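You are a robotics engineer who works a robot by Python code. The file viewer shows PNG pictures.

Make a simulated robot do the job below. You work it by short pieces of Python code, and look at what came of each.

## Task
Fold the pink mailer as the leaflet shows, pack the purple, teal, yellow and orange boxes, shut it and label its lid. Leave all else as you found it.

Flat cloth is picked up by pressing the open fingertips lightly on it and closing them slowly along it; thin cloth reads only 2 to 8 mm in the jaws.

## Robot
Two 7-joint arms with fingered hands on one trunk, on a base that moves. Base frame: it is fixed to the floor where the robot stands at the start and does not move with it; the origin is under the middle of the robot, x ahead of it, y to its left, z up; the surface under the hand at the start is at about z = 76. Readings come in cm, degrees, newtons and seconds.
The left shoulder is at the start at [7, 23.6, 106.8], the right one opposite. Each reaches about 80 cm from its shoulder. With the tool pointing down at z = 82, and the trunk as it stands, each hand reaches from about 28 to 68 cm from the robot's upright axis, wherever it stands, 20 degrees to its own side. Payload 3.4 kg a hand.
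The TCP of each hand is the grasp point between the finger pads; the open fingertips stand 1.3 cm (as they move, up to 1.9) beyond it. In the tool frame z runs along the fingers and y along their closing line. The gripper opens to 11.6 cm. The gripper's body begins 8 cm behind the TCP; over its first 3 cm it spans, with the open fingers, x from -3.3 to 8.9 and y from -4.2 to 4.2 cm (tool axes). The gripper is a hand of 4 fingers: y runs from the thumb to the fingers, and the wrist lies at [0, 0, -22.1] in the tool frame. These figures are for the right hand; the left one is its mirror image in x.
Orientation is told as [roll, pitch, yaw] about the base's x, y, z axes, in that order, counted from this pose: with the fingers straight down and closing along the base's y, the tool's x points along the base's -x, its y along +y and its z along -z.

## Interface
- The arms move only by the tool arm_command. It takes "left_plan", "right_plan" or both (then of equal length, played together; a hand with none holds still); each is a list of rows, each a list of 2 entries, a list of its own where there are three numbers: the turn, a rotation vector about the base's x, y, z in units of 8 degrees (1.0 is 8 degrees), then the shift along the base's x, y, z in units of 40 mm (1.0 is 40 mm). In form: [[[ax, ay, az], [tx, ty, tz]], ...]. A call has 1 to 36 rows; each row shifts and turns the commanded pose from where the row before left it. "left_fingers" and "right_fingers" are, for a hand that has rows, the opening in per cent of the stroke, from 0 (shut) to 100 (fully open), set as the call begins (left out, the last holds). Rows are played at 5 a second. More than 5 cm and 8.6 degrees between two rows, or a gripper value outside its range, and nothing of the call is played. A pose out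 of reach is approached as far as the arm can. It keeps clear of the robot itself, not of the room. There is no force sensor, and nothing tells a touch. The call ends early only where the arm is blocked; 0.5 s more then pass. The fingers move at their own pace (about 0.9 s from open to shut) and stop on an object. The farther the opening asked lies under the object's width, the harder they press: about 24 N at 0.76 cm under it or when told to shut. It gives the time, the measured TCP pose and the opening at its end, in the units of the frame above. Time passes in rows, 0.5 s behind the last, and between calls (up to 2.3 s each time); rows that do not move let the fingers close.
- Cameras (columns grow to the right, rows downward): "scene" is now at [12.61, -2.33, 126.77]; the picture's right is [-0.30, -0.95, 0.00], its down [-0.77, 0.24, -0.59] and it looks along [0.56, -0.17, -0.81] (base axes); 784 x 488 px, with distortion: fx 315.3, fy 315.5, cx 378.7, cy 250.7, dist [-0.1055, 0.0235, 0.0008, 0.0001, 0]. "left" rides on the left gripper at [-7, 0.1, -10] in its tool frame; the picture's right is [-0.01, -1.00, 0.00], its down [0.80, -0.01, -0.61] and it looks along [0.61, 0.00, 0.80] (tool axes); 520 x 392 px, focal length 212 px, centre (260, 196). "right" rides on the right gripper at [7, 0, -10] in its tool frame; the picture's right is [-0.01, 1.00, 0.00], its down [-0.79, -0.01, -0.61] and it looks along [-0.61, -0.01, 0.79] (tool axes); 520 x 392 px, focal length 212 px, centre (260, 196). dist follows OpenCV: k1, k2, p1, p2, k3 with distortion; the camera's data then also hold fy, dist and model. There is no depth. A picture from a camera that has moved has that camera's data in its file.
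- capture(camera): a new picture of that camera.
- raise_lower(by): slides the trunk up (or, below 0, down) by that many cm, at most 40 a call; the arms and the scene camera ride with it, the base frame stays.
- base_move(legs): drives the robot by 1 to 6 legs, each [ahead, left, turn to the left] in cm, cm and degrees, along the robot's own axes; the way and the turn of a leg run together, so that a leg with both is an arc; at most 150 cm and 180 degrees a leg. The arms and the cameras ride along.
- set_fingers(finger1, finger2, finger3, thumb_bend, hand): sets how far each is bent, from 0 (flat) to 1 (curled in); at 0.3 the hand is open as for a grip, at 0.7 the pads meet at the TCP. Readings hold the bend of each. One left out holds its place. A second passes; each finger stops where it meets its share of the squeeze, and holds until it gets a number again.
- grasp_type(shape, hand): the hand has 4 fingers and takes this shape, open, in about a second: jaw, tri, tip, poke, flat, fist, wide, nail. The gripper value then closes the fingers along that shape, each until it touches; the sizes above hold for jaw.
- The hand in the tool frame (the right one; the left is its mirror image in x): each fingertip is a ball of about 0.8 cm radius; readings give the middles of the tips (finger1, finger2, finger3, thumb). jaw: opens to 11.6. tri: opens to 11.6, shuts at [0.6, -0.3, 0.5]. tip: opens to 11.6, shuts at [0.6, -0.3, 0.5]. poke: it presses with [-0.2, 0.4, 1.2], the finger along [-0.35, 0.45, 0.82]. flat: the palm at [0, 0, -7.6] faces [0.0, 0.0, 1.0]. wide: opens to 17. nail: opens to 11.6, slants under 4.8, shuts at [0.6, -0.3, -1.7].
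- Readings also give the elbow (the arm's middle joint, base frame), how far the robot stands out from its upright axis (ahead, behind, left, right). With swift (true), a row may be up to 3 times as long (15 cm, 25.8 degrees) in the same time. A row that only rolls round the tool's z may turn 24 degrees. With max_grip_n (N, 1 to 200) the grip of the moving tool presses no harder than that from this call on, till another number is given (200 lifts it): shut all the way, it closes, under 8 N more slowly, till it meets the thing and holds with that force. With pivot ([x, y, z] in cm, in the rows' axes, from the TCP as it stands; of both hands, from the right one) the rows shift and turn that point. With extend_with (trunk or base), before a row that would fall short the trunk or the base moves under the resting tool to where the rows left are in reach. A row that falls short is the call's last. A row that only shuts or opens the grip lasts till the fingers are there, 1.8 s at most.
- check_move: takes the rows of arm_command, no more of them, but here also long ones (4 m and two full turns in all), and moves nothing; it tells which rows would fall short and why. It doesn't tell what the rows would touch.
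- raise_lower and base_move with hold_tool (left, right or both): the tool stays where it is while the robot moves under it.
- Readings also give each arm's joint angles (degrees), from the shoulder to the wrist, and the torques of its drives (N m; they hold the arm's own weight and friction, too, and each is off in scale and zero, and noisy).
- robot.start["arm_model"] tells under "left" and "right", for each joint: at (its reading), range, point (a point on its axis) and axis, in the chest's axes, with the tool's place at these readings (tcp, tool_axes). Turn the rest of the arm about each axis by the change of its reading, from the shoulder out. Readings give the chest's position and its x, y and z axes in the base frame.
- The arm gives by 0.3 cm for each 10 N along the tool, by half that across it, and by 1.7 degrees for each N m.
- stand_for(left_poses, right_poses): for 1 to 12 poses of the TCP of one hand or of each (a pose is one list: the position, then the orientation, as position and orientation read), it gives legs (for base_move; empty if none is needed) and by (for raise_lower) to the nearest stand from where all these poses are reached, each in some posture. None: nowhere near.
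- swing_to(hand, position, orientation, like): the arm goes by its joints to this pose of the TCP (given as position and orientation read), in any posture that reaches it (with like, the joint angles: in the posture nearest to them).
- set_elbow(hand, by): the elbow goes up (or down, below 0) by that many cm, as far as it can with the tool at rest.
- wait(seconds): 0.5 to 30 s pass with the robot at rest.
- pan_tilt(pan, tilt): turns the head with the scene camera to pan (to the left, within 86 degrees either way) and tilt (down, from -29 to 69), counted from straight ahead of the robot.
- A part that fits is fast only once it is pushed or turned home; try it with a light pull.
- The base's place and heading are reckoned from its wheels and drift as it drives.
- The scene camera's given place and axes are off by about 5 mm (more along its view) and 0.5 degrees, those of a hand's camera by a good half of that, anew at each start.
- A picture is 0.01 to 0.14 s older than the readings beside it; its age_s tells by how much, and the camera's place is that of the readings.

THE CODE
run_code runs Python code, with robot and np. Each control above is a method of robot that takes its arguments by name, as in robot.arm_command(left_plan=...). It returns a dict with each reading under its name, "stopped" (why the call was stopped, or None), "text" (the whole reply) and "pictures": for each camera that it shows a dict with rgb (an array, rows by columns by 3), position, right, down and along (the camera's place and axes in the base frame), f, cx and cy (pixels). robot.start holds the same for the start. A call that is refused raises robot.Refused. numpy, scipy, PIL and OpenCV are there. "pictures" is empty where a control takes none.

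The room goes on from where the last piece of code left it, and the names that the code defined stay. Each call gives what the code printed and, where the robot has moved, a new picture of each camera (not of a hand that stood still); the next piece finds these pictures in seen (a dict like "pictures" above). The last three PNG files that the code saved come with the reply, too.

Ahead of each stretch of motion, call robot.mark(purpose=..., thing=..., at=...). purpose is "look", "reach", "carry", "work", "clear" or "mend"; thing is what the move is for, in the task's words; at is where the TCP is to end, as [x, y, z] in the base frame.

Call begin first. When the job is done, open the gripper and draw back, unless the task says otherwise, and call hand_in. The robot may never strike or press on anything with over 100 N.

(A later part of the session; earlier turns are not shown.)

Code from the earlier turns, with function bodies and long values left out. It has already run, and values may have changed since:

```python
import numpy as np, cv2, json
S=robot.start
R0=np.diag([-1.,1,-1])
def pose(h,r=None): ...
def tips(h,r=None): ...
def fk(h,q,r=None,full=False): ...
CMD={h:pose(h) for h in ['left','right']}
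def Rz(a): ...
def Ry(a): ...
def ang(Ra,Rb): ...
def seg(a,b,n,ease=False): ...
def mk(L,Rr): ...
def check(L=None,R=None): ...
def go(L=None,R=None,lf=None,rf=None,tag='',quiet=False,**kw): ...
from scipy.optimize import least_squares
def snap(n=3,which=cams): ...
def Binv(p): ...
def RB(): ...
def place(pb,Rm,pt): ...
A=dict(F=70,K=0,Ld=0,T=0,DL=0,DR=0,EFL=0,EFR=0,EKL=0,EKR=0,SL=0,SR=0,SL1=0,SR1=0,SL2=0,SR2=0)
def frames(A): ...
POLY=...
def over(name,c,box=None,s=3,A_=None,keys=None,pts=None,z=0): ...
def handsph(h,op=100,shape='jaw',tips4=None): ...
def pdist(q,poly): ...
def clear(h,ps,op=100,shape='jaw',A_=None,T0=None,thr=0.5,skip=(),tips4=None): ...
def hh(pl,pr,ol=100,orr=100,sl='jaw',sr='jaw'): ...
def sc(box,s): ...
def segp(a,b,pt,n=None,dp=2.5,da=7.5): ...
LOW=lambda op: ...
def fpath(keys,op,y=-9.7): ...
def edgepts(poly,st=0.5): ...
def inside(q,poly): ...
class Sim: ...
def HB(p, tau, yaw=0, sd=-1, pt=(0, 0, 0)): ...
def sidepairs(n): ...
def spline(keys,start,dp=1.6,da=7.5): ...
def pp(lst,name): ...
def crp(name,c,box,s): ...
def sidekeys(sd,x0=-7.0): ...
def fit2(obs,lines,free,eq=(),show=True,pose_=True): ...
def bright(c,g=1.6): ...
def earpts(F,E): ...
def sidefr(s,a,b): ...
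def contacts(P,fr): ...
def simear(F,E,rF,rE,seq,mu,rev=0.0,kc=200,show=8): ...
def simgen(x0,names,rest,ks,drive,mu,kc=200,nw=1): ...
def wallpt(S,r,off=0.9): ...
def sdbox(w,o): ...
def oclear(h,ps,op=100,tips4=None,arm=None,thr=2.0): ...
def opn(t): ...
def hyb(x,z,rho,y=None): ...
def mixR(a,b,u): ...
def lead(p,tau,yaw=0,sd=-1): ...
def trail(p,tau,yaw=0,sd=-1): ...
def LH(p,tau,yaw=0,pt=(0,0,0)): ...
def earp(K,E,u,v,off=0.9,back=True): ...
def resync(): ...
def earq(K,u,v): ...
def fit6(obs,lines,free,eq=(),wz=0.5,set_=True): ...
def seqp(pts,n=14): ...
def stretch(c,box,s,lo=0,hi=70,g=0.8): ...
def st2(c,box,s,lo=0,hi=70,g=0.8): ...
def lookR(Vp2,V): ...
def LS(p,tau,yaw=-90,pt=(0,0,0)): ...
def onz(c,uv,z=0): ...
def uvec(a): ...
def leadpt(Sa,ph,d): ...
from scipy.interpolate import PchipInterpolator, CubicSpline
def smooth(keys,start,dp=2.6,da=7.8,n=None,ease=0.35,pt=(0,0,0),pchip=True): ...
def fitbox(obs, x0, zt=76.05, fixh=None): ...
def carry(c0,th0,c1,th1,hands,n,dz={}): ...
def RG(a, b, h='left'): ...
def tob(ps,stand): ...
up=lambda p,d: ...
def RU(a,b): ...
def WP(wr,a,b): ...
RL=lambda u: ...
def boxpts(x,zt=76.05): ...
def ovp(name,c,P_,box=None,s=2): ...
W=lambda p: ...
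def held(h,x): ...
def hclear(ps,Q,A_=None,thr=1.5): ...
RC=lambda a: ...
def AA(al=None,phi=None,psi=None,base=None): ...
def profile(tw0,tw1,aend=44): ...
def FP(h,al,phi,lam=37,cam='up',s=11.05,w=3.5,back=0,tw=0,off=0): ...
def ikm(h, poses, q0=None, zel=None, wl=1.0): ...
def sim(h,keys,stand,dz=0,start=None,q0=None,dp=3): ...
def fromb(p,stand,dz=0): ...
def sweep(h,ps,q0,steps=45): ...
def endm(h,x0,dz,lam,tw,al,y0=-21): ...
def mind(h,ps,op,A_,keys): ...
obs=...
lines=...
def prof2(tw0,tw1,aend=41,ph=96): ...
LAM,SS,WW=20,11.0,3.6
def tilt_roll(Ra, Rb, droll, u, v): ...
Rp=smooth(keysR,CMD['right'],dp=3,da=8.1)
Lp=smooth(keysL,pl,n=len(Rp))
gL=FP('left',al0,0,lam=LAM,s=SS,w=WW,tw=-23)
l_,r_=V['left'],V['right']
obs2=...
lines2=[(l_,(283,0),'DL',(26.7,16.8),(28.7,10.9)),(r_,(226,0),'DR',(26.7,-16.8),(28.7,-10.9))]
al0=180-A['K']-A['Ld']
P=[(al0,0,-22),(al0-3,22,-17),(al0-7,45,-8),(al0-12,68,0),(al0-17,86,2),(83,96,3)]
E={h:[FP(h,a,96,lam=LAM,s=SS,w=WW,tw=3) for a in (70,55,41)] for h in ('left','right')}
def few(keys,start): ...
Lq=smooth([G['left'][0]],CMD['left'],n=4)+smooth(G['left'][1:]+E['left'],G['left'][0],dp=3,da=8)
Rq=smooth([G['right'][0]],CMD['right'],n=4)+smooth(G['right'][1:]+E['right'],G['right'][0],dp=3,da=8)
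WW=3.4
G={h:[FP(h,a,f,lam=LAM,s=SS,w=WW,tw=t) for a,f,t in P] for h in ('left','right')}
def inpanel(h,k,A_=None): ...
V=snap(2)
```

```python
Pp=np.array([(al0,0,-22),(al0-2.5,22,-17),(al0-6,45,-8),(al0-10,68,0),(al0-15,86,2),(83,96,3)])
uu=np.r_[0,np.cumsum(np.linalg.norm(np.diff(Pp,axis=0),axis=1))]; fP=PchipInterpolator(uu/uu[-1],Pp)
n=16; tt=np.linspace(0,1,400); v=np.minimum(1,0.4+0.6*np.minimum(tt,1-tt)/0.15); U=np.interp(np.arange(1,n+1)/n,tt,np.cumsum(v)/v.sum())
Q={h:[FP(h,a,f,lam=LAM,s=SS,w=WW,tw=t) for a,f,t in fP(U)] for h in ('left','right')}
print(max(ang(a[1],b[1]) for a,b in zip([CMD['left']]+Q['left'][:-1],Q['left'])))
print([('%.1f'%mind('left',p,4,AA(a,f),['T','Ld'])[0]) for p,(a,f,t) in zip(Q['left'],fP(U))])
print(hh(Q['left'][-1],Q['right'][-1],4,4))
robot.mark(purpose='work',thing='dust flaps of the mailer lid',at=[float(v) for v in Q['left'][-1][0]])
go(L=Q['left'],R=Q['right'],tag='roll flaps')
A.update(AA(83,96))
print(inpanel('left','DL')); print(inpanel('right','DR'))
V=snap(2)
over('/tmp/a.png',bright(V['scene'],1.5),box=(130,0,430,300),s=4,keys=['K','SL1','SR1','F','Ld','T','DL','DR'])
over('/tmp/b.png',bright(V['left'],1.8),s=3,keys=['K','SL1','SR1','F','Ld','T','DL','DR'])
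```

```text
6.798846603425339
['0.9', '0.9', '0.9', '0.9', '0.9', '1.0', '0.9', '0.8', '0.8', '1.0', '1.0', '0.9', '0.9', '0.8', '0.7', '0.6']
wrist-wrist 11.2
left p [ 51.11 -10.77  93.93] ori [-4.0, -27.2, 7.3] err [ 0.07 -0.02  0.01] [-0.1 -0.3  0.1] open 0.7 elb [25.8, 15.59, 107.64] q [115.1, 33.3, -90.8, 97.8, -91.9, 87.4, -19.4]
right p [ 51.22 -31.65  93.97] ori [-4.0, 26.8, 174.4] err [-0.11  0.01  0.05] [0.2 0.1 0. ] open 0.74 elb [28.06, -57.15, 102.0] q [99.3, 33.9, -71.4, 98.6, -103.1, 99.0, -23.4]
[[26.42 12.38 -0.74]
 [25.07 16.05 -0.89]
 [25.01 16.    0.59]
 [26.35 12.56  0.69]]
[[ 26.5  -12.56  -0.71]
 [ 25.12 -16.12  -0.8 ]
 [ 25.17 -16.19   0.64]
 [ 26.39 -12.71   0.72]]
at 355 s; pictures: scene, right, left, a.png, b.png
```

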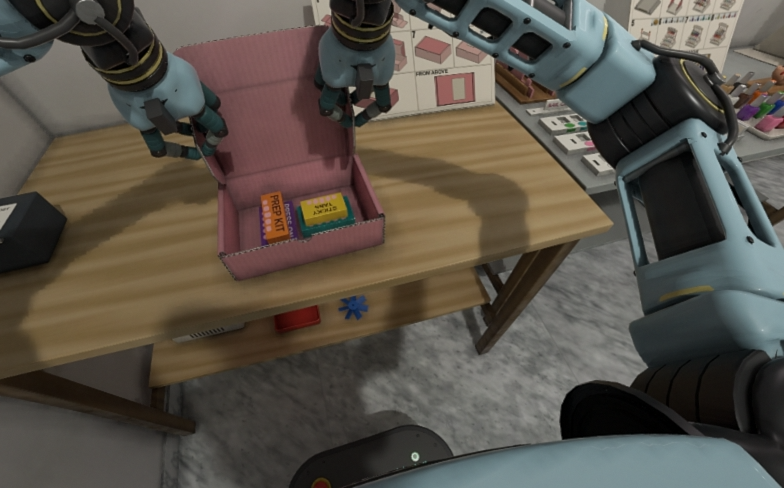

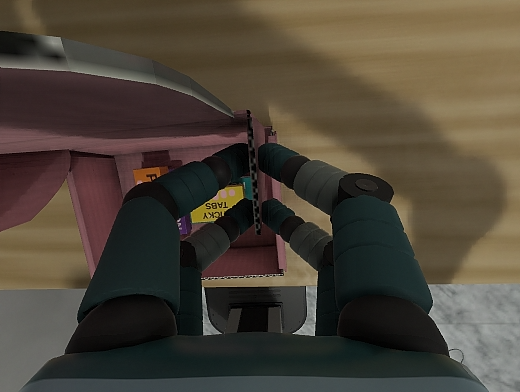

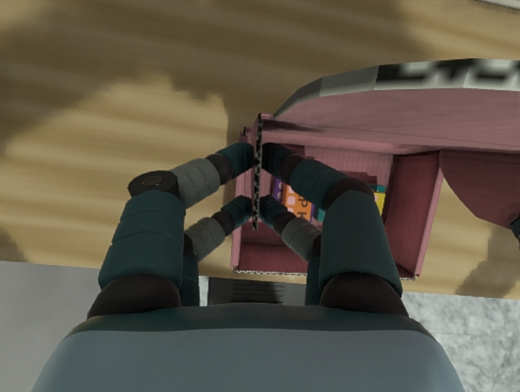

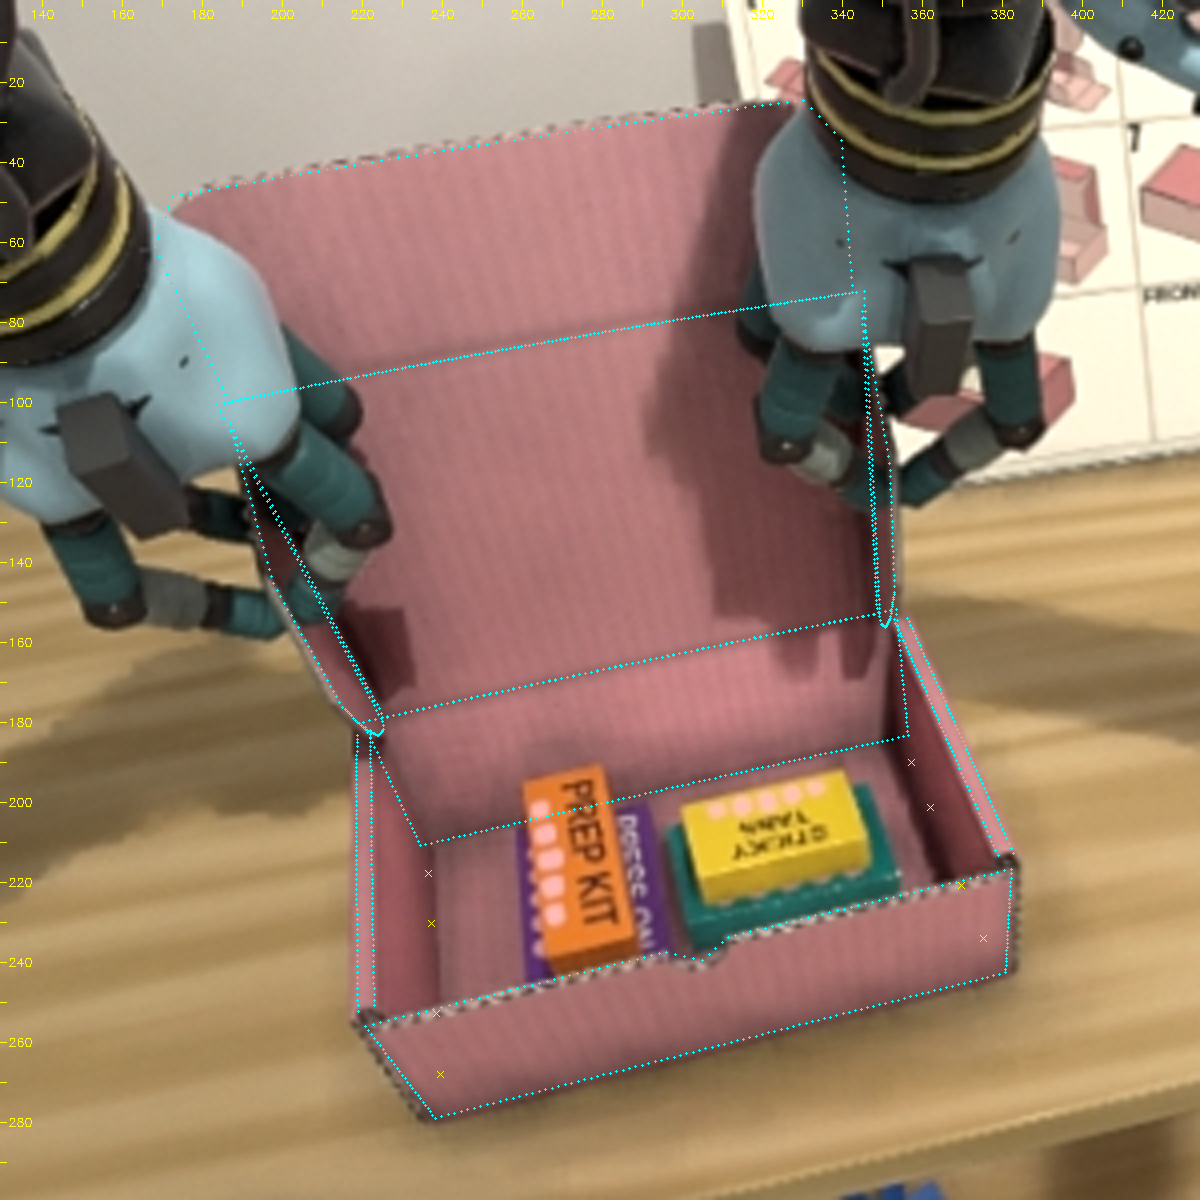

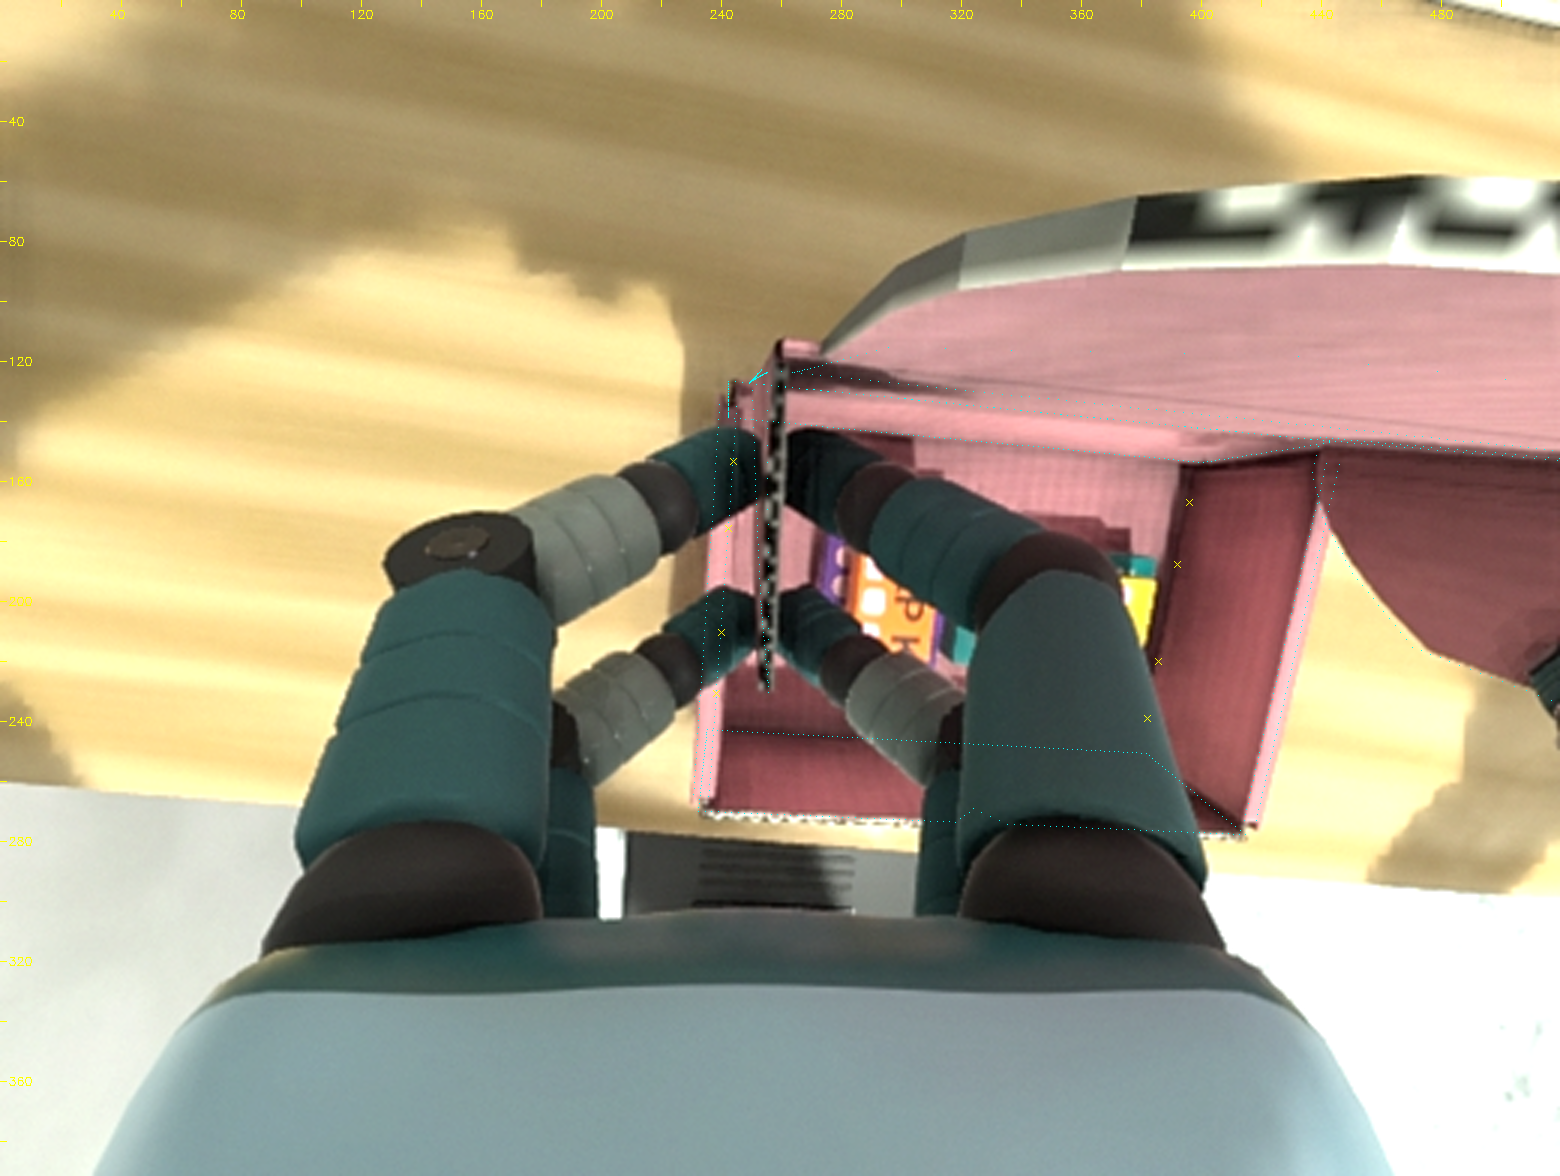

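```python
n=11; U=np.interp(np.arange(1,n+1)/n,tt,np.cumsum(v)/v.sum())
ALS=83+(40-83)*U
Q={h:[FP(h,a,96.5,lam=LAM,s=SS,w=WW,tw=3) for a in ALS] for h in ('left','right')}
print(clear('left',Q['left'][-1],4,A_=AA(40,96.5),thr=1.5),clear('right',Q['right'][-1],4,A_=AA(40,96.5),thr=1.5))
t=robot.check_move(**mk(Q['left'],Q['right']))['text']; print(t[:300])
if 'every row is in reach' in t:
    robot.mark(purpose='work',thing='mailer lid',at=[float(v_) for v_ in Q['left'][-1][0]])
    go(L=Q['left'],R=Q['right'],tag='lid down')
    A.update(AA(40,96.5))
    print(inpanel('left','DL')); print(inpanel('right','DR'))
    V=snap(2)
    over('/tmp/a.png',bright(V['scene'],1.5),box=(130,50,450,330),s=4,keys=['K','SL1','SR1','F','Ld','T','DL','DR'])
    over('/tmp/b.png',bright(V['left'],1.8),s=3,keys=['K','SL1','SR1','F','Ld','T','DL','DR'])
    over('/tmp/c.png',bright(V['right'],1.5),s=3,keys=['K','SL1','SR1','F','Ld','T','DL','DR'])
```

```text
Ld/f1mid^1.5 Ld/f1tip^1.0 Ld/thmid^0.8 Ld/thtip^0.6 T/thmid^1.4 T/cam^1.4 DL/f1mid_0.5 DL/f1tip_0.1 DL/f2mid_0.5 DL/f2tip_0.1 DL/f3mid^0.5 DL/f3tip^0.1 DL/thmid^0.5 DL/thtip^0.1 SL1/f2tip_1.5 Ld/f1mid^1.5 Ld/f1tip^1.0 Ld/thmid^0.8 Ld/thtip^0.6 T/thmid^1.4 T/cam^1.4 DR/f1mid_0.5 DR/f1tip_0.1 DR/f2mid_0.5 DR/f2tip_0.1 DR/f3mid^0.5 DR/f3tip^0.1 DR/thmid^0.5 DR/thtip^0.1 SR1/f2tip_1.5
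every row is in reach
left fingertips at the last pose, as now bent (base frame): [[45.8, -10.0, 89.2], [44.4, -10.3, 85.6], [44.6, -11.8, 85.8], [45.8, -11.5, 89.2]]
right fingertips at the last pose, as now bent (base frame): [[46.1, -32.5, 89.3], [44.8, -32.2, 85.7], [44.8, -30.9, 85.9], [46.1, -
left p [ 44.79 -10.98  87.65] ori [-16.9, -69.5, 17.8] err [-0.11 -0.11  0.03] [ 0.2 -0.2 -0.2] open 0.71 elb [25.67, 18.42, 103.89] q [109.6, 39.8, -111.2, 142.4, -156.0, 92.4, 25.1]
right p [ 45.15 -31.71  87.66] ori [-16.9, 69.4, 163.6] err [-0.03  0.01  0.04] [-0.1 -0.1  0. ] open 0.74 elb [24.88, -62.61, 96.45] q [89.1, 48.1, -94.2, 144.1, -164.5, 93.9, 10.2]
[[26.42 12.54 -0.74]
 [25.03 16.12 -0.72]
 [25.11 16.14  0.66]
 [26.45 12.7   0.78]]
[[ 26.3  -12.39  -0.78]
 [ 25.1  -16.    -0.8 ]
 [ 25.15 -16.08   0.64]
 [ 26.38 -12.6    0.73]]
at 358 s; pictures: scene, right, left, a.png, b.png, c.png
```

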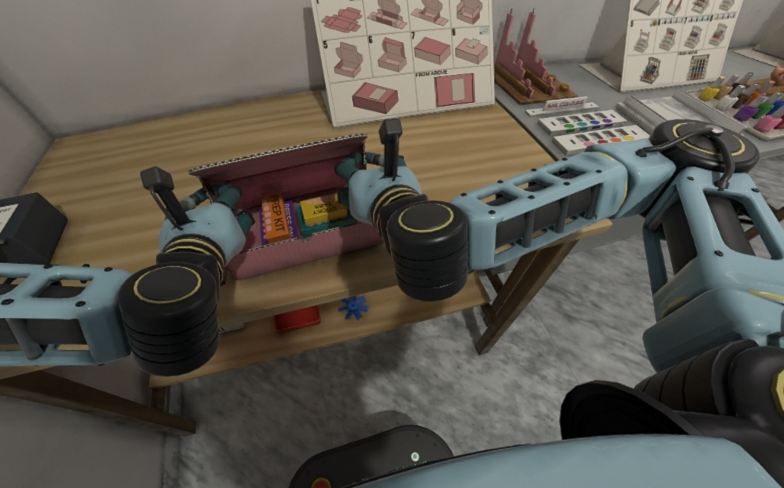

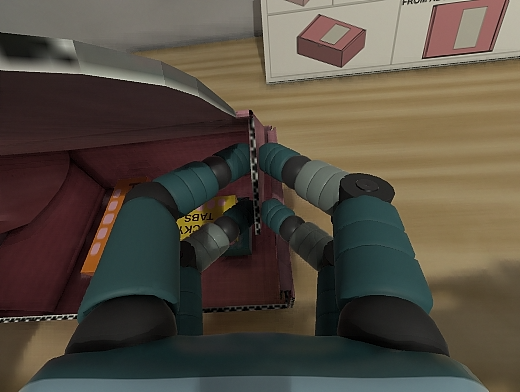

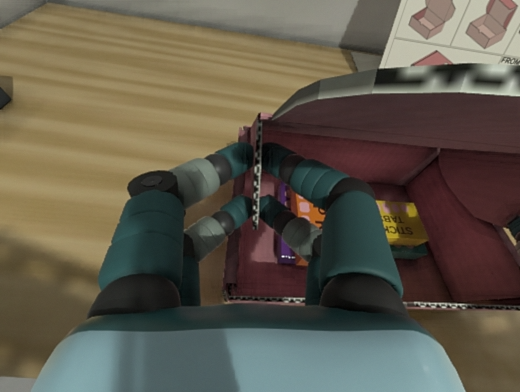

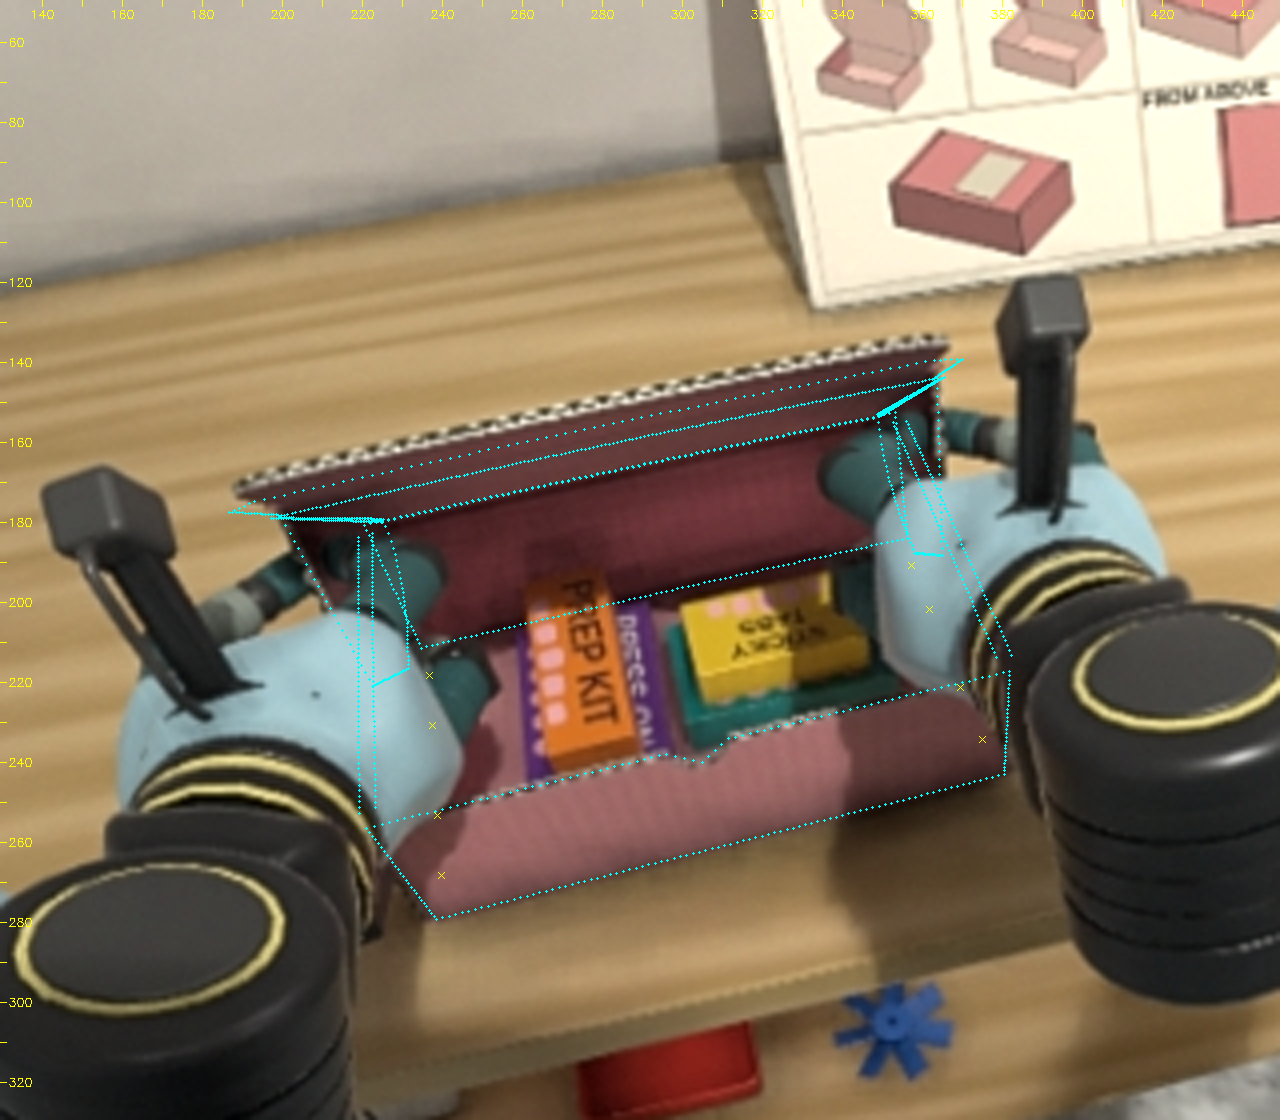

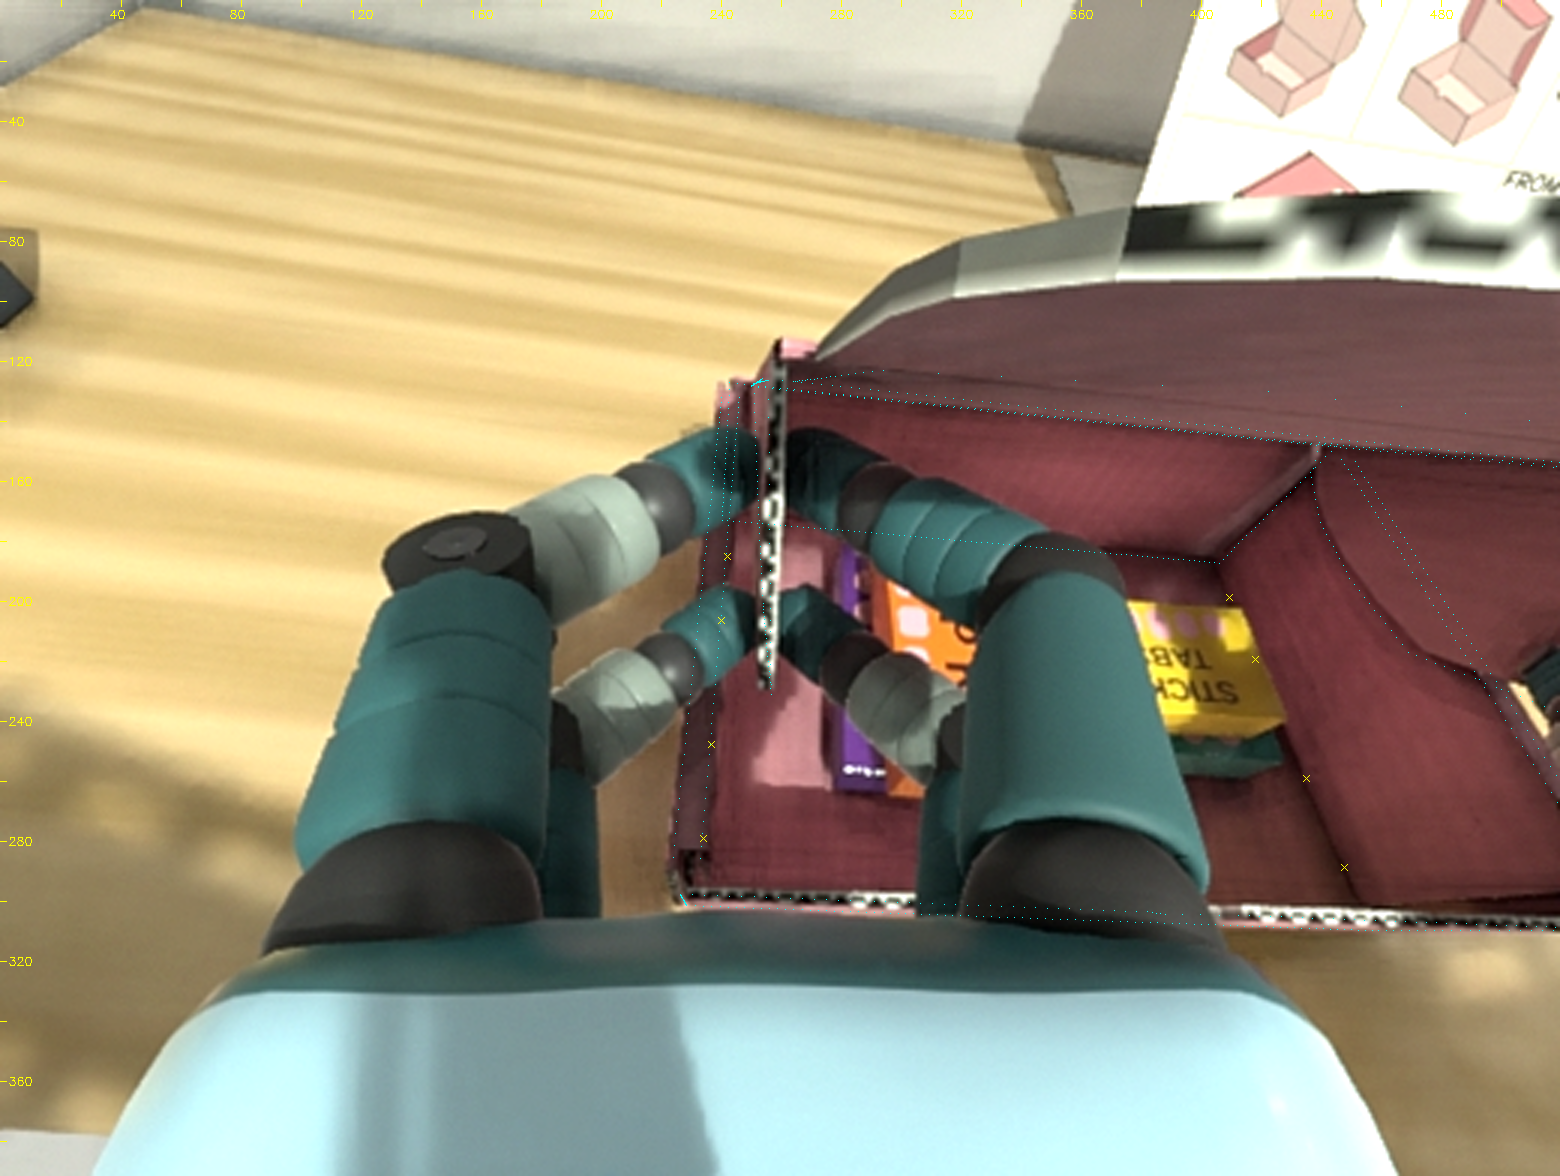

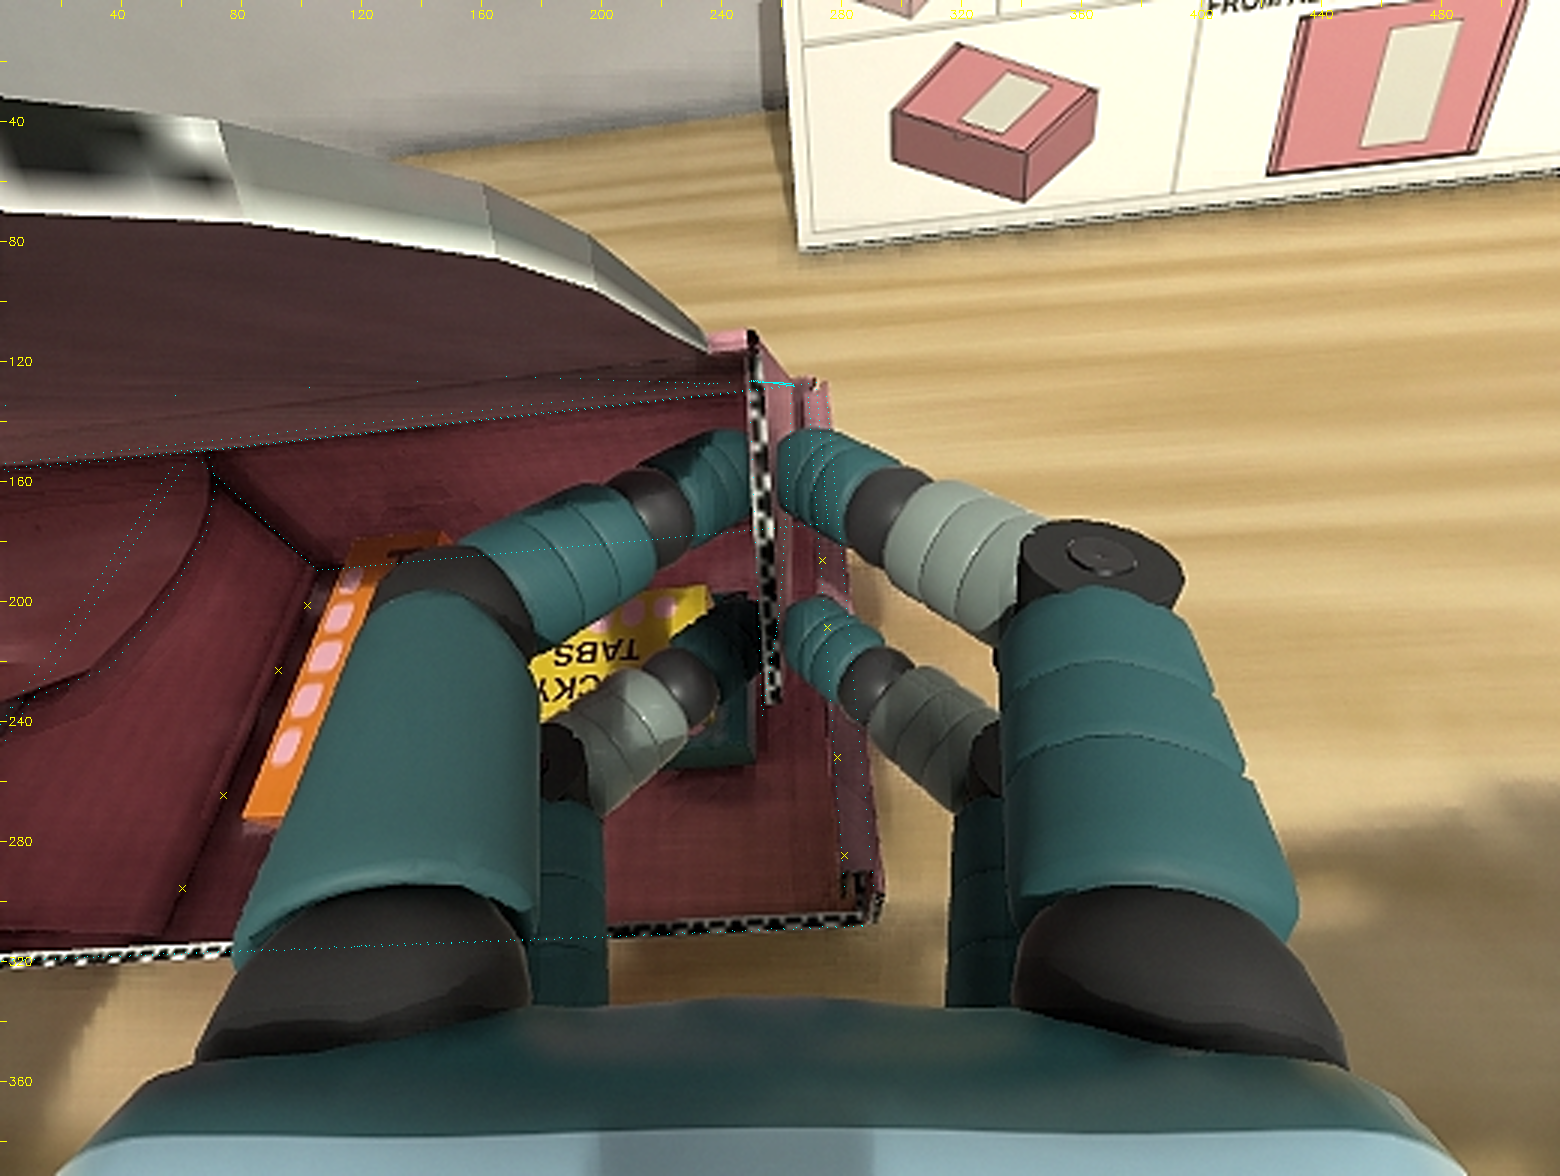

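```python
A.update(AA(41.6,96.5,0))
shl=fk('left',S['left_joint angles'],None,True)[2][1]; shr=fk('right',S['right_joint angles'],None,True)[2][1]
def Dw(h,ps): return np.linalg.norm(ps[0]+ps[1]@np.array([0,0,-22.1])-(shl if h=='left' else shr))
print(Dw('left',pose('left')),Dw('right',pose('right')))
def OE(h,yaw,el,roll):
    # fingers point ahead and down by el, camera up at roll 0; roll>0 turns the camera to the right
    return RB()@Rz(yaw)@Ry(el-90)@(R0 if h=='left' else Rz(180)@R0)@Rz(roll)
def LP(s,w,y,al=41.6):
    T=frames(AA(al))['Ld']; return (T@np.array([14.5+s,y,w,1]))[:3]
def deco(h,ps):
    Rb=RB().T@ps[1]; z=Rb[:,2]; yaw=np.degrees(np.arctan2(z[1],z[0])); el=np.degrees(np.arcsin(-z[2])); M=OE(h,yaw,el,0).T@ps[1]
    q=np.linalg.inv(frames(A)['Ld'])@np.r_[Binv(ps[0]+ps[1]@np.array([0,0,.5])),1]
    return np.round([q[0]-14.5,q[2],q[1],yaw,el,np.degrees(np.arctan2(M[1,0],M[0,0]))],1)
print(deco('right',CMD['right']),deco('left',CMD['left']))
print(OE('right',0,0,90)[:,0])
def KP(h,s,w,y,yaw,el,roll): return place(LP(s,w,y),OE(h,yaw,el,roll),(0,0,0.5))
OPT=40; yt=0.8+5.8*OPT/100
Rt=OE('right',0,78,90); print(Rt.round(2))
near=np.array([0,yt,0.5]) if (Rt@np.array([0,1,0]))[0]<0 else np.array([0,-yt,0.5]); print(near)
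def TP(al,psi,t,el,gap=0,y=-1.5,rad=0.75):
    T=frames(AA(al,None,psi))['T']; pb=(T@np.array([29.45+t,y,-0.19-rad-gap,1]))[:3]
    return place(pb,OE('right',0,el,90),near)
keysR=[KP('right',14.8,4.0,-11.0,-8,33,3),KP('right',15.3,2.8,-17,-23,41,3),KP('right',16,-3,-16.5,-19,52,20),KP('right',17.3,-5.5,-9.5,-8,66,55),TP(41.6,0,5.4,77,gap=1.6)]
Rp=smooth(keysR,CMD['right'],dp=2.0,da=7.5); print(len(Rp))
Ar=dict(A,DR=90)
ik=ikm('right',Rp)
for i,(p,k) in enumerate(zip(Rp,ik)): print(i,p[0].round(1),k[0].round(0),'D %.1f'%Dw('right',p),clear('right',p,16 if i<12 else OPT,A_=Ar,thr=0.9),hh(CMD['left'],p,4,OPT))
check(R=Rp)
```

```text
24.417903470839676 23.738830540000244
[ 10.9   3.6 -10.4   0.8  19.8   6.4] [10.9  3.6 10.4 -0.8 19.8 -6.4]
[ 1.35980547e-02 -9.99907542e-01  9.95799250e-17]
[[ 0.01 -0.98  0.21]
 [-1.   -0.01  0.  ]
 [ 0.   -0.21 -0.98]]
[0.   3.12 0.5 ]
17
0 [ 44.  -31.8  88.4] [ 101.   45. -100.  144. -152.   95.   16.] D 23.5 DR/f1tip_0.7 DR/f2mid_0.6 DR/f2tip_0.3 f3prox-f3prox 10.1
1 [ 42.6 -32.   89.4] [ 103.   43.  -94.  143. -140.   99.   15.] D 23.8  wrist-wrist 10.1
2 [ 42.1 -32.5  90.2] [ 110.   41.  -94.  140. -127.  101.   17.] D 25.4 T/thprox^0.8 DR/thtip^0.8 wrist-wrist 9.9
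3 [ 42.2 -34.9  90.6] [ 115.   42.  -96.  138. -120.  101.   18.] D 26.3 T/thprox^-0.0 T/thmid^0.2 wrist-wrist 11.1
4 [ 42.4 -37.5  90.9] [ 119.   45.  -99.  136. -115.  100.   19.] D 26.9 T/thprox^0.4 wrist-wrist 12.7
5 [ 42.9 -38.2  91.6] [ 121.   45.  -99.  133. -111.  100.   20.] D 28.3  wrist-wrist 13.7
6 [ 44.2 -38.1  93.4] [ 121.   45.  -96.  127. -106.   99.   19.] D 31.0 T/f3prox_-0.2 T/f3mid^0.6 wrist-wrist 15.8
7 [ 45.6 -37.8  95.4] [ 121.   45.  -93.  120. -102.   98.   17.] D 33.9  thprox-f3prox 17.2
8 [ 46.2 -37.4  96.7] [121.  44. -91. 115. -97.  97.  19.] D 35.9  thprox-f3prox 17.9
9 [ 46.4 -35.9  97.6] [121.  41. -89. 110. -93.  97.  23.] D 38.0  thprox-f3prox 17.9
10 [ 46.6 -33.7  98.4] [121.  37. -88. 104. -89.  98.  29.] D 40.2  thprox-f3tip 16.8
11 [ 46.7 -31.4  98.9] [120.  32. -87.  98. -86.  99.  35.] D 42.2  thprox-f3tip 15.5
12 [ 46.6 -29.4  99.1] [120.  28. -86.  93. -83.  99.  42.] D 43.9  thprox-f2tip 14.2
13 [ 46.4 -27.4  99.3] [120.  24. -86.  88. -81. 100.  49.] D 45.5  thprox-f2tip 12.2
14 [ 46.1 -25.4  99.4] [121.  20. -87.  83. -77. 100.  56.] D 47.0  thprox-f2tip 10.2
15 [ 45.7 -23.8  99.5] [121.  17. -88.  80. -75. 100.  61.] D 48.0  thprox-f2tip 8.8
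16 [ 45.5 -22.8  99.5] [121.  15. -88.  78. -74. 100.  64.] D 48.5  thprox-f2tip 7.9
right hand would fall short: row 1 (row 1: joint 4, 5 at its end (1 is at the shoulder); short by 1.4 cm and 4.0 degrees; another posture of the arm reaches the last pose; with extend_with the robot looks for a place from which the rows are in reach)
right fingertips at the last pose, as now bent (base frame): [[44.9, -24.7, 99.1], [44.8, -20.9, 99.1], [46.2, -20.9, 99.4], [46.3, -24.6, 99.4]]
at 358 s; pictures: scene
```

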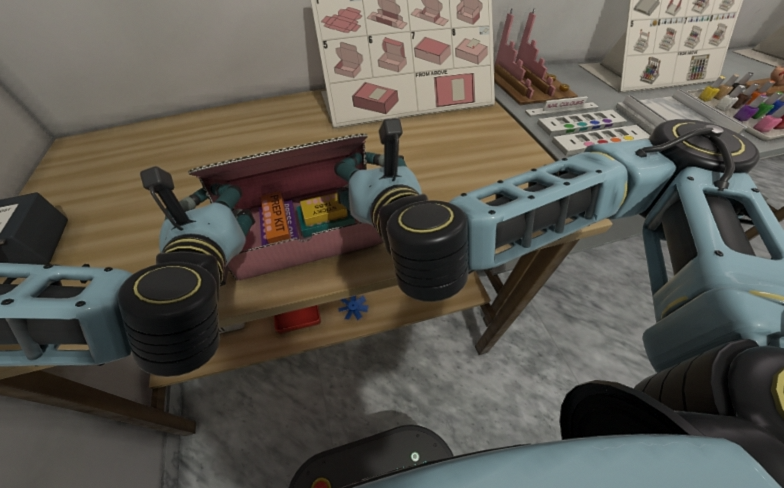

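```python
from scipy.sparse import lil_matrix
def optpath(h,X0,op,A_,margin,Dmin=24.3,keys=('T','Ld','DL','DR','SL','SR','SL1','SR1','F','K'),other=None,fixed=(),wd=6,Dmax=55.8,near0=None):
    X0=np.array(X0,float); n=len(X0); sc=np.array([2,2,2,7.5,7.5,7.5])
    ops=op if hasattr(op,'__len__') else [op]*n
    HS={o:handsph(h,o) for o in set(ops)}; F_=frames(A_); Ti={k:np.linalg.inv(F_[k]) for k in keys}
    oth=None
    if other: P2,R2,_=handsph(other[0],other[2]); oth=(other[1][0]+P2@other[1][1].T,R2)
    def pen(x,i):
        ps=KP(h,*x); P_,Rr,N=HS[ops[i]]; w=ps[0]+P_@ps[1].T; q=np.c_[Binv(w),np.ones(len(w))]; out=[]
        for k in keys:
            m=margin if not(near0 and k in near0) else min(margin,near0[k]+0.12*i)
            d=pdist((q@Ti[k].T)[:,:3],POLY[k])-Rr; out.append(np.linalg.norm(np.maximum(0,m-d))*wd)
        D=Dw(h,ps); out.append(max(0,Dmin-D,D-Dmax)*wd*0.6)
        out.append(0 if oth is None else max(0,2.5-(np.linalg.norm(w[:,None]-oth[0][None],axis=2)-Rr[:,None]-oth[1][None]).min())*2)
        return out
    m=len(keys)+2
    def res(z):
        X=np.r_[X0[:1],z.reshape(-1,6),X0[-1:]]
        return np.r_[(np.diff(X,axis=0)/sc).ravel()*0.5,(np.diff(X,2,axis=0)/sc).ravel()*1.0,np.concatenate([pen(X[i],i) for i in range(1,n-1)])]
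    nv=(n-2)*6; Sp=lil_matrix(((n-1)*6+(n-2)*6+(n-2)*m,nv),dtype=int); r0=0
    for i in range(n-1):
        for j in range(6):
            for k in (i,i+1):
                if 0<k<n-1: Sp[i*6+j,(k-1)*6+j]=1
    r0=(n-1)*6
    for i in range(n-2):
        for j in range(6):
            for k in (i,i+1,i+2):
                if 0<k<n-1: Sp[r0+i*6+j,(k-1)*6+j]=1
    r0+=(n-2)*6
    for i in range(n-2): Sp[r0+i*m:r0+(i+1)*m,i*6:(i+1)*6]=1
    z=least_squares(res,X0[1:-1].ravel(),jac_sparsity=Sp,x_scale=np.tile(sc,n-2),max_nfev=80,diff_step=None).x
    return np.r_[X0[:1],z.reshape(-1,6),X0[-1:]]
def resample(K,n):
    K=np.array(K,float); s=np.r_[0,np.cumsum([max(np.linalg.norm(d[:3])/2,np.linalg.norm(d[3:])/7.5) for d in np.diff(K,axis=0)])]
    return np.array([np.interp(np.linspace(0,s[-1],n),s,K[:,j]) for j in range(6)]).T
def deco(h,ps):
    Rb=RB().T@ps[1]; z=Rb[:,2]; yaw=np.degrees(np.arctan2(z[1],z[0])); el=np.degrees(np.arcsin(-z[2])); M=OE(h,yaw,el,0).T@ps[1]
    q=np.linalg.inv(frames(AA(41.6))['Ld'])@np.r_[Binv(ps[0]+ps[1]@np.array([0,0,.5])),1]
    return np.array([q[0]-14.5,q[2],q[1],yaw,el,np.degrees(np.arctan2(M[1,0],M[0,0]))])
import time; t0=time.time()
endR=TP(41.6,0,5.4,77,gap=1.8)
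K=[deco('right',CMD['right']),(14.8,4.2,-11,-12,31,3),(15.3,3.6,-17.5,-25,39,3),(16,-3,-17.5,-21,52,25),(17.3,-5.5,-9.5,-8,66,60),deco('right',endR)]
XR=optpath('right',resample(K,21),16,Ar,0.8,keys=('T','Ld','DR','SR','SR1','F'),other=('left',CMD['left'],4),near0={'DR':0.15,'Ld':0.5})
print(time.time()-t0)
Rp=[KP('right',*x) for x in XR[1:]]
ik=ikm('right',Rp)
for i,(p,k) in enumerate(zip(Rp,ik)): print(i,XR[i+1].round(1),k[0].round(0),'D %.1f'%Dw('right',p),clear('right',p,16,A_=Ar,thr=0.7))
check(R=Rp)
```

```text
52.73329734802246
0 [ 12.2   3.9 -10.6  -3.3  25.9   7.6] [  95.   44.  -93.  142. -150.   99.   15.] D 24.3 DR/f2mid_0.6 DR/f2tip_0.3
1 [ 13.5   4.3 -10.8  -5.9  30.9   9.4] [ 100.   43.  -91.  142. -139.  101.   19.] D 24.5 DR/thtip^0.4
2 [ 14.6   4.8 -11.9  -7.7  35.3  12. ] [ 104.   44.  -90.  142. -130.  101.   22.] D 24.3 DR/thtip_0.5
3 [ 15.3   5.  -13.4  -8.7  39.2  15.2] [ 105.   48.  -88.  142. -123.  100.   23.] D 24.3 
4 [ 15.8   5.  -14.8  -8.9  42.3  18.8] [ 105.   52.  -85.  142. -119.   99.   23.] D 24.3 
5 [ 16.2   4.4 -15.8  -8.7  45.1  22.7] [ 105.   54.  -82.  140. -114.   98.   23.] D 25.1 
6 [ 16.6   3.4 -16.4  -8.3  47.9  26.8] [ 106.   55.  -80.  138. -109.   98.   23.] D 26.4 
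7 [ 17.    2.3 -16.6  -7.8  50.5  31.2] [ 106.   55.  -78.  134. -105.   98.   24.] D 28.1 
8 [ 17.2   1.1 -16.3  -7.3  53.2  35.8] [ 107.   53.  -77.  129. -102.   99.   26.] D 30.1 
9 [ 17.4  -0.2 -15.7  -6.8  55.7  40.4] [108.  50. -76. 124. -99. 100.  28.] D 32.2 
10 [ 17.5  -1.3 -14.8  -6.3  58.2  45.1] [110.  47. -78. 119. -96. 100.  31.] D 34.4 
11 [ 17.7  -2.4 -13.7  -5.7  60.6  49.8] [113.  44. -79. 114. -93. 100.  34.] D 36.5 
12 [ 17.8  -3.3 -12.5  -5.   63.   54.7] [115.  40. -80. 108. -90. 100.  37.] D 38.4 
13 [ 17.9  -4.  -11.1  -4.4  65.2  59.6] [116.  37. -82. 104. -87. 100.  41.] D 40.3 
14 [18.  -4.5 -9.6 -3.7 67.3 64.6] [117.  33. -83.  99. -85. 100.  44.] D 41.8 
15 [18.1 -4.8 -8.  -3.  69.3 69.6] [118.  29. -84.  95. -83. 100.  49.] D 43.3 
16 [18.2 -4.9 -6.4 -2.2 71.3 74.7] [119.  26. -85.  91. -80. 100.  53.] D 44.7 
17 [18.3 -5.1 -4.8 -1.5 73.2 79.8] [120.  22. -86.  86. -78. 100.  57.] D 46.0 
18 [18.4 -5.2 -3.1 -0.7 75.1 84.9] [121.  18. -87.  82. -76. 100.  60.] D 47.4 
19 [18.5 -5.3 -1.5 -0.  77.  90. ] [122.  15. -88.  77. -74. 100.  64.] D 48.7 
every row is in reach
right fingertips at the last pose, as now bent (base frame): [[45.0, -24.7, 99.3], [44.9, -20.9, 99.3], [46.3, -20.9, 99.6], [46.4, -24.6, 99.6]]
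at 358 s; pictures: scene
```

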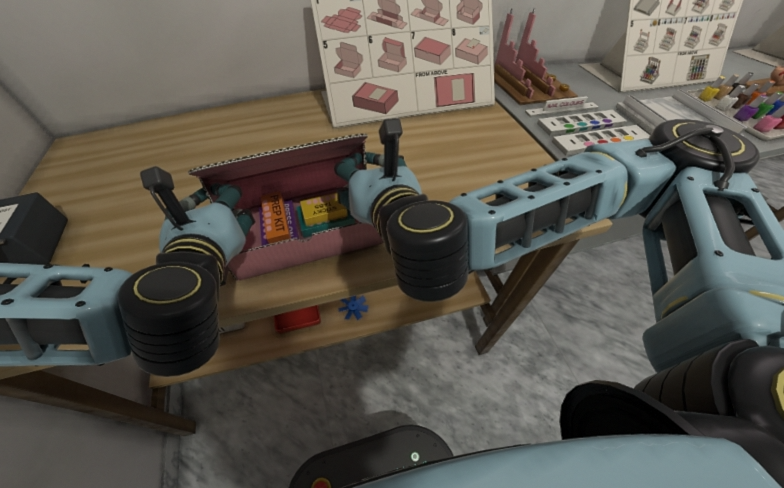

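```python
XR2=XR.copy(); XR2[2,0]+=0.3; XR2[3,0]+=0.45; XR2[4,0]+=0.3; XR2[2:5,3]-=[0.8,1.2,0.8]; XR2[3,2]+=0.2
Rp=[KP('right',*x) for x in XR2[1:]]
print([round(Dw('right',p),1) for p in Rp[:6]])
for a,b in zip(XR2[:6],XR2[1:7]): print([ '%.1f'%mind('right',KP('right',*(a+(b-a)*u)),16,Ar,['DR','T','Ld'])[0] for u in (0.25,.5,.75,1)])
Rp=[CMD['right']]+Rp
t=robot.check_move(**mk(None,Rp))['text']; print(t[:200])
if 'every row is in reach' in t:
    robot.mark(purpose='reach',thing='tuck flap of the mailer lid',at=[float(v_) for v_ in Rp[-1][0]])
    go(R=Rp,rf=16,tag='right to tuck')
    A['DR']=90
    V=snap(3)
    over('/tmp/a.png',bright(V['scene'],1.5),box=(130,30,450,310),s=4,keys=['K','SL1','SR1','F','Ld','T','DL','DR'])
    over('/tmp/b.png',bright(V['left'],1.8),s=3,keys=['K','SL1','SR1','F','Ld','T','DL','DR'])
    over('/tmp/c.png',bright(V['right'],1.5),s=3,keys=['K','SL1','SR1','F','Ld','T','DL','DR'])
```

```text
[np.float64(24.3), np.float64(24.5), np.float64(24.5), np.float64(24.3), np.float64(24.3), np.float64(25.1)]
['0.2', '0.3', '0.3', '0.3']
['0.3', '0.5', '0.4', '0.5']
['0.4', '0.5', '0.7', '0.9']
['1.0', '0.9', '0.9', '0.8']
['0.7', '0.6', '0.7', '0.8']
['0.8', '0.9', '1.1', '1.4']
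every row is in reach
right fingertips at the last pose, as now bent (base frame): [[45.0, -24.7, 99.3], [44.9, -20.9, 99.3], [46.3, -20.9, 99.6], [46.4, -24.6, 99.6]]
left p [ 44.8  -10.95  87.64] ori [-16.7, -69.4, 17.8] err [-0.1  -0.08  0.02] [ 0.2 -0.1 -0. ] open 0.71 elb [25.72, 18.3, 103.8] q [109.9, 39.6, -111.2, 142.4, -155.7, 92.5, 25.1]
right p [ 45.6  -22.86  99.6 ] ori [-12.7, 0.0, 90.8] err [ 0.   -0.08 -0.05] [-0.   0.3  0. ] open 1.88 elb [28.08, -48.56, 110.66] q [118.3, 14.8, -82.5, 77.8, -77.4, 104.0, 65.2]
at 363 s; pictures: scene, right, a.png, b.png, c.png
```

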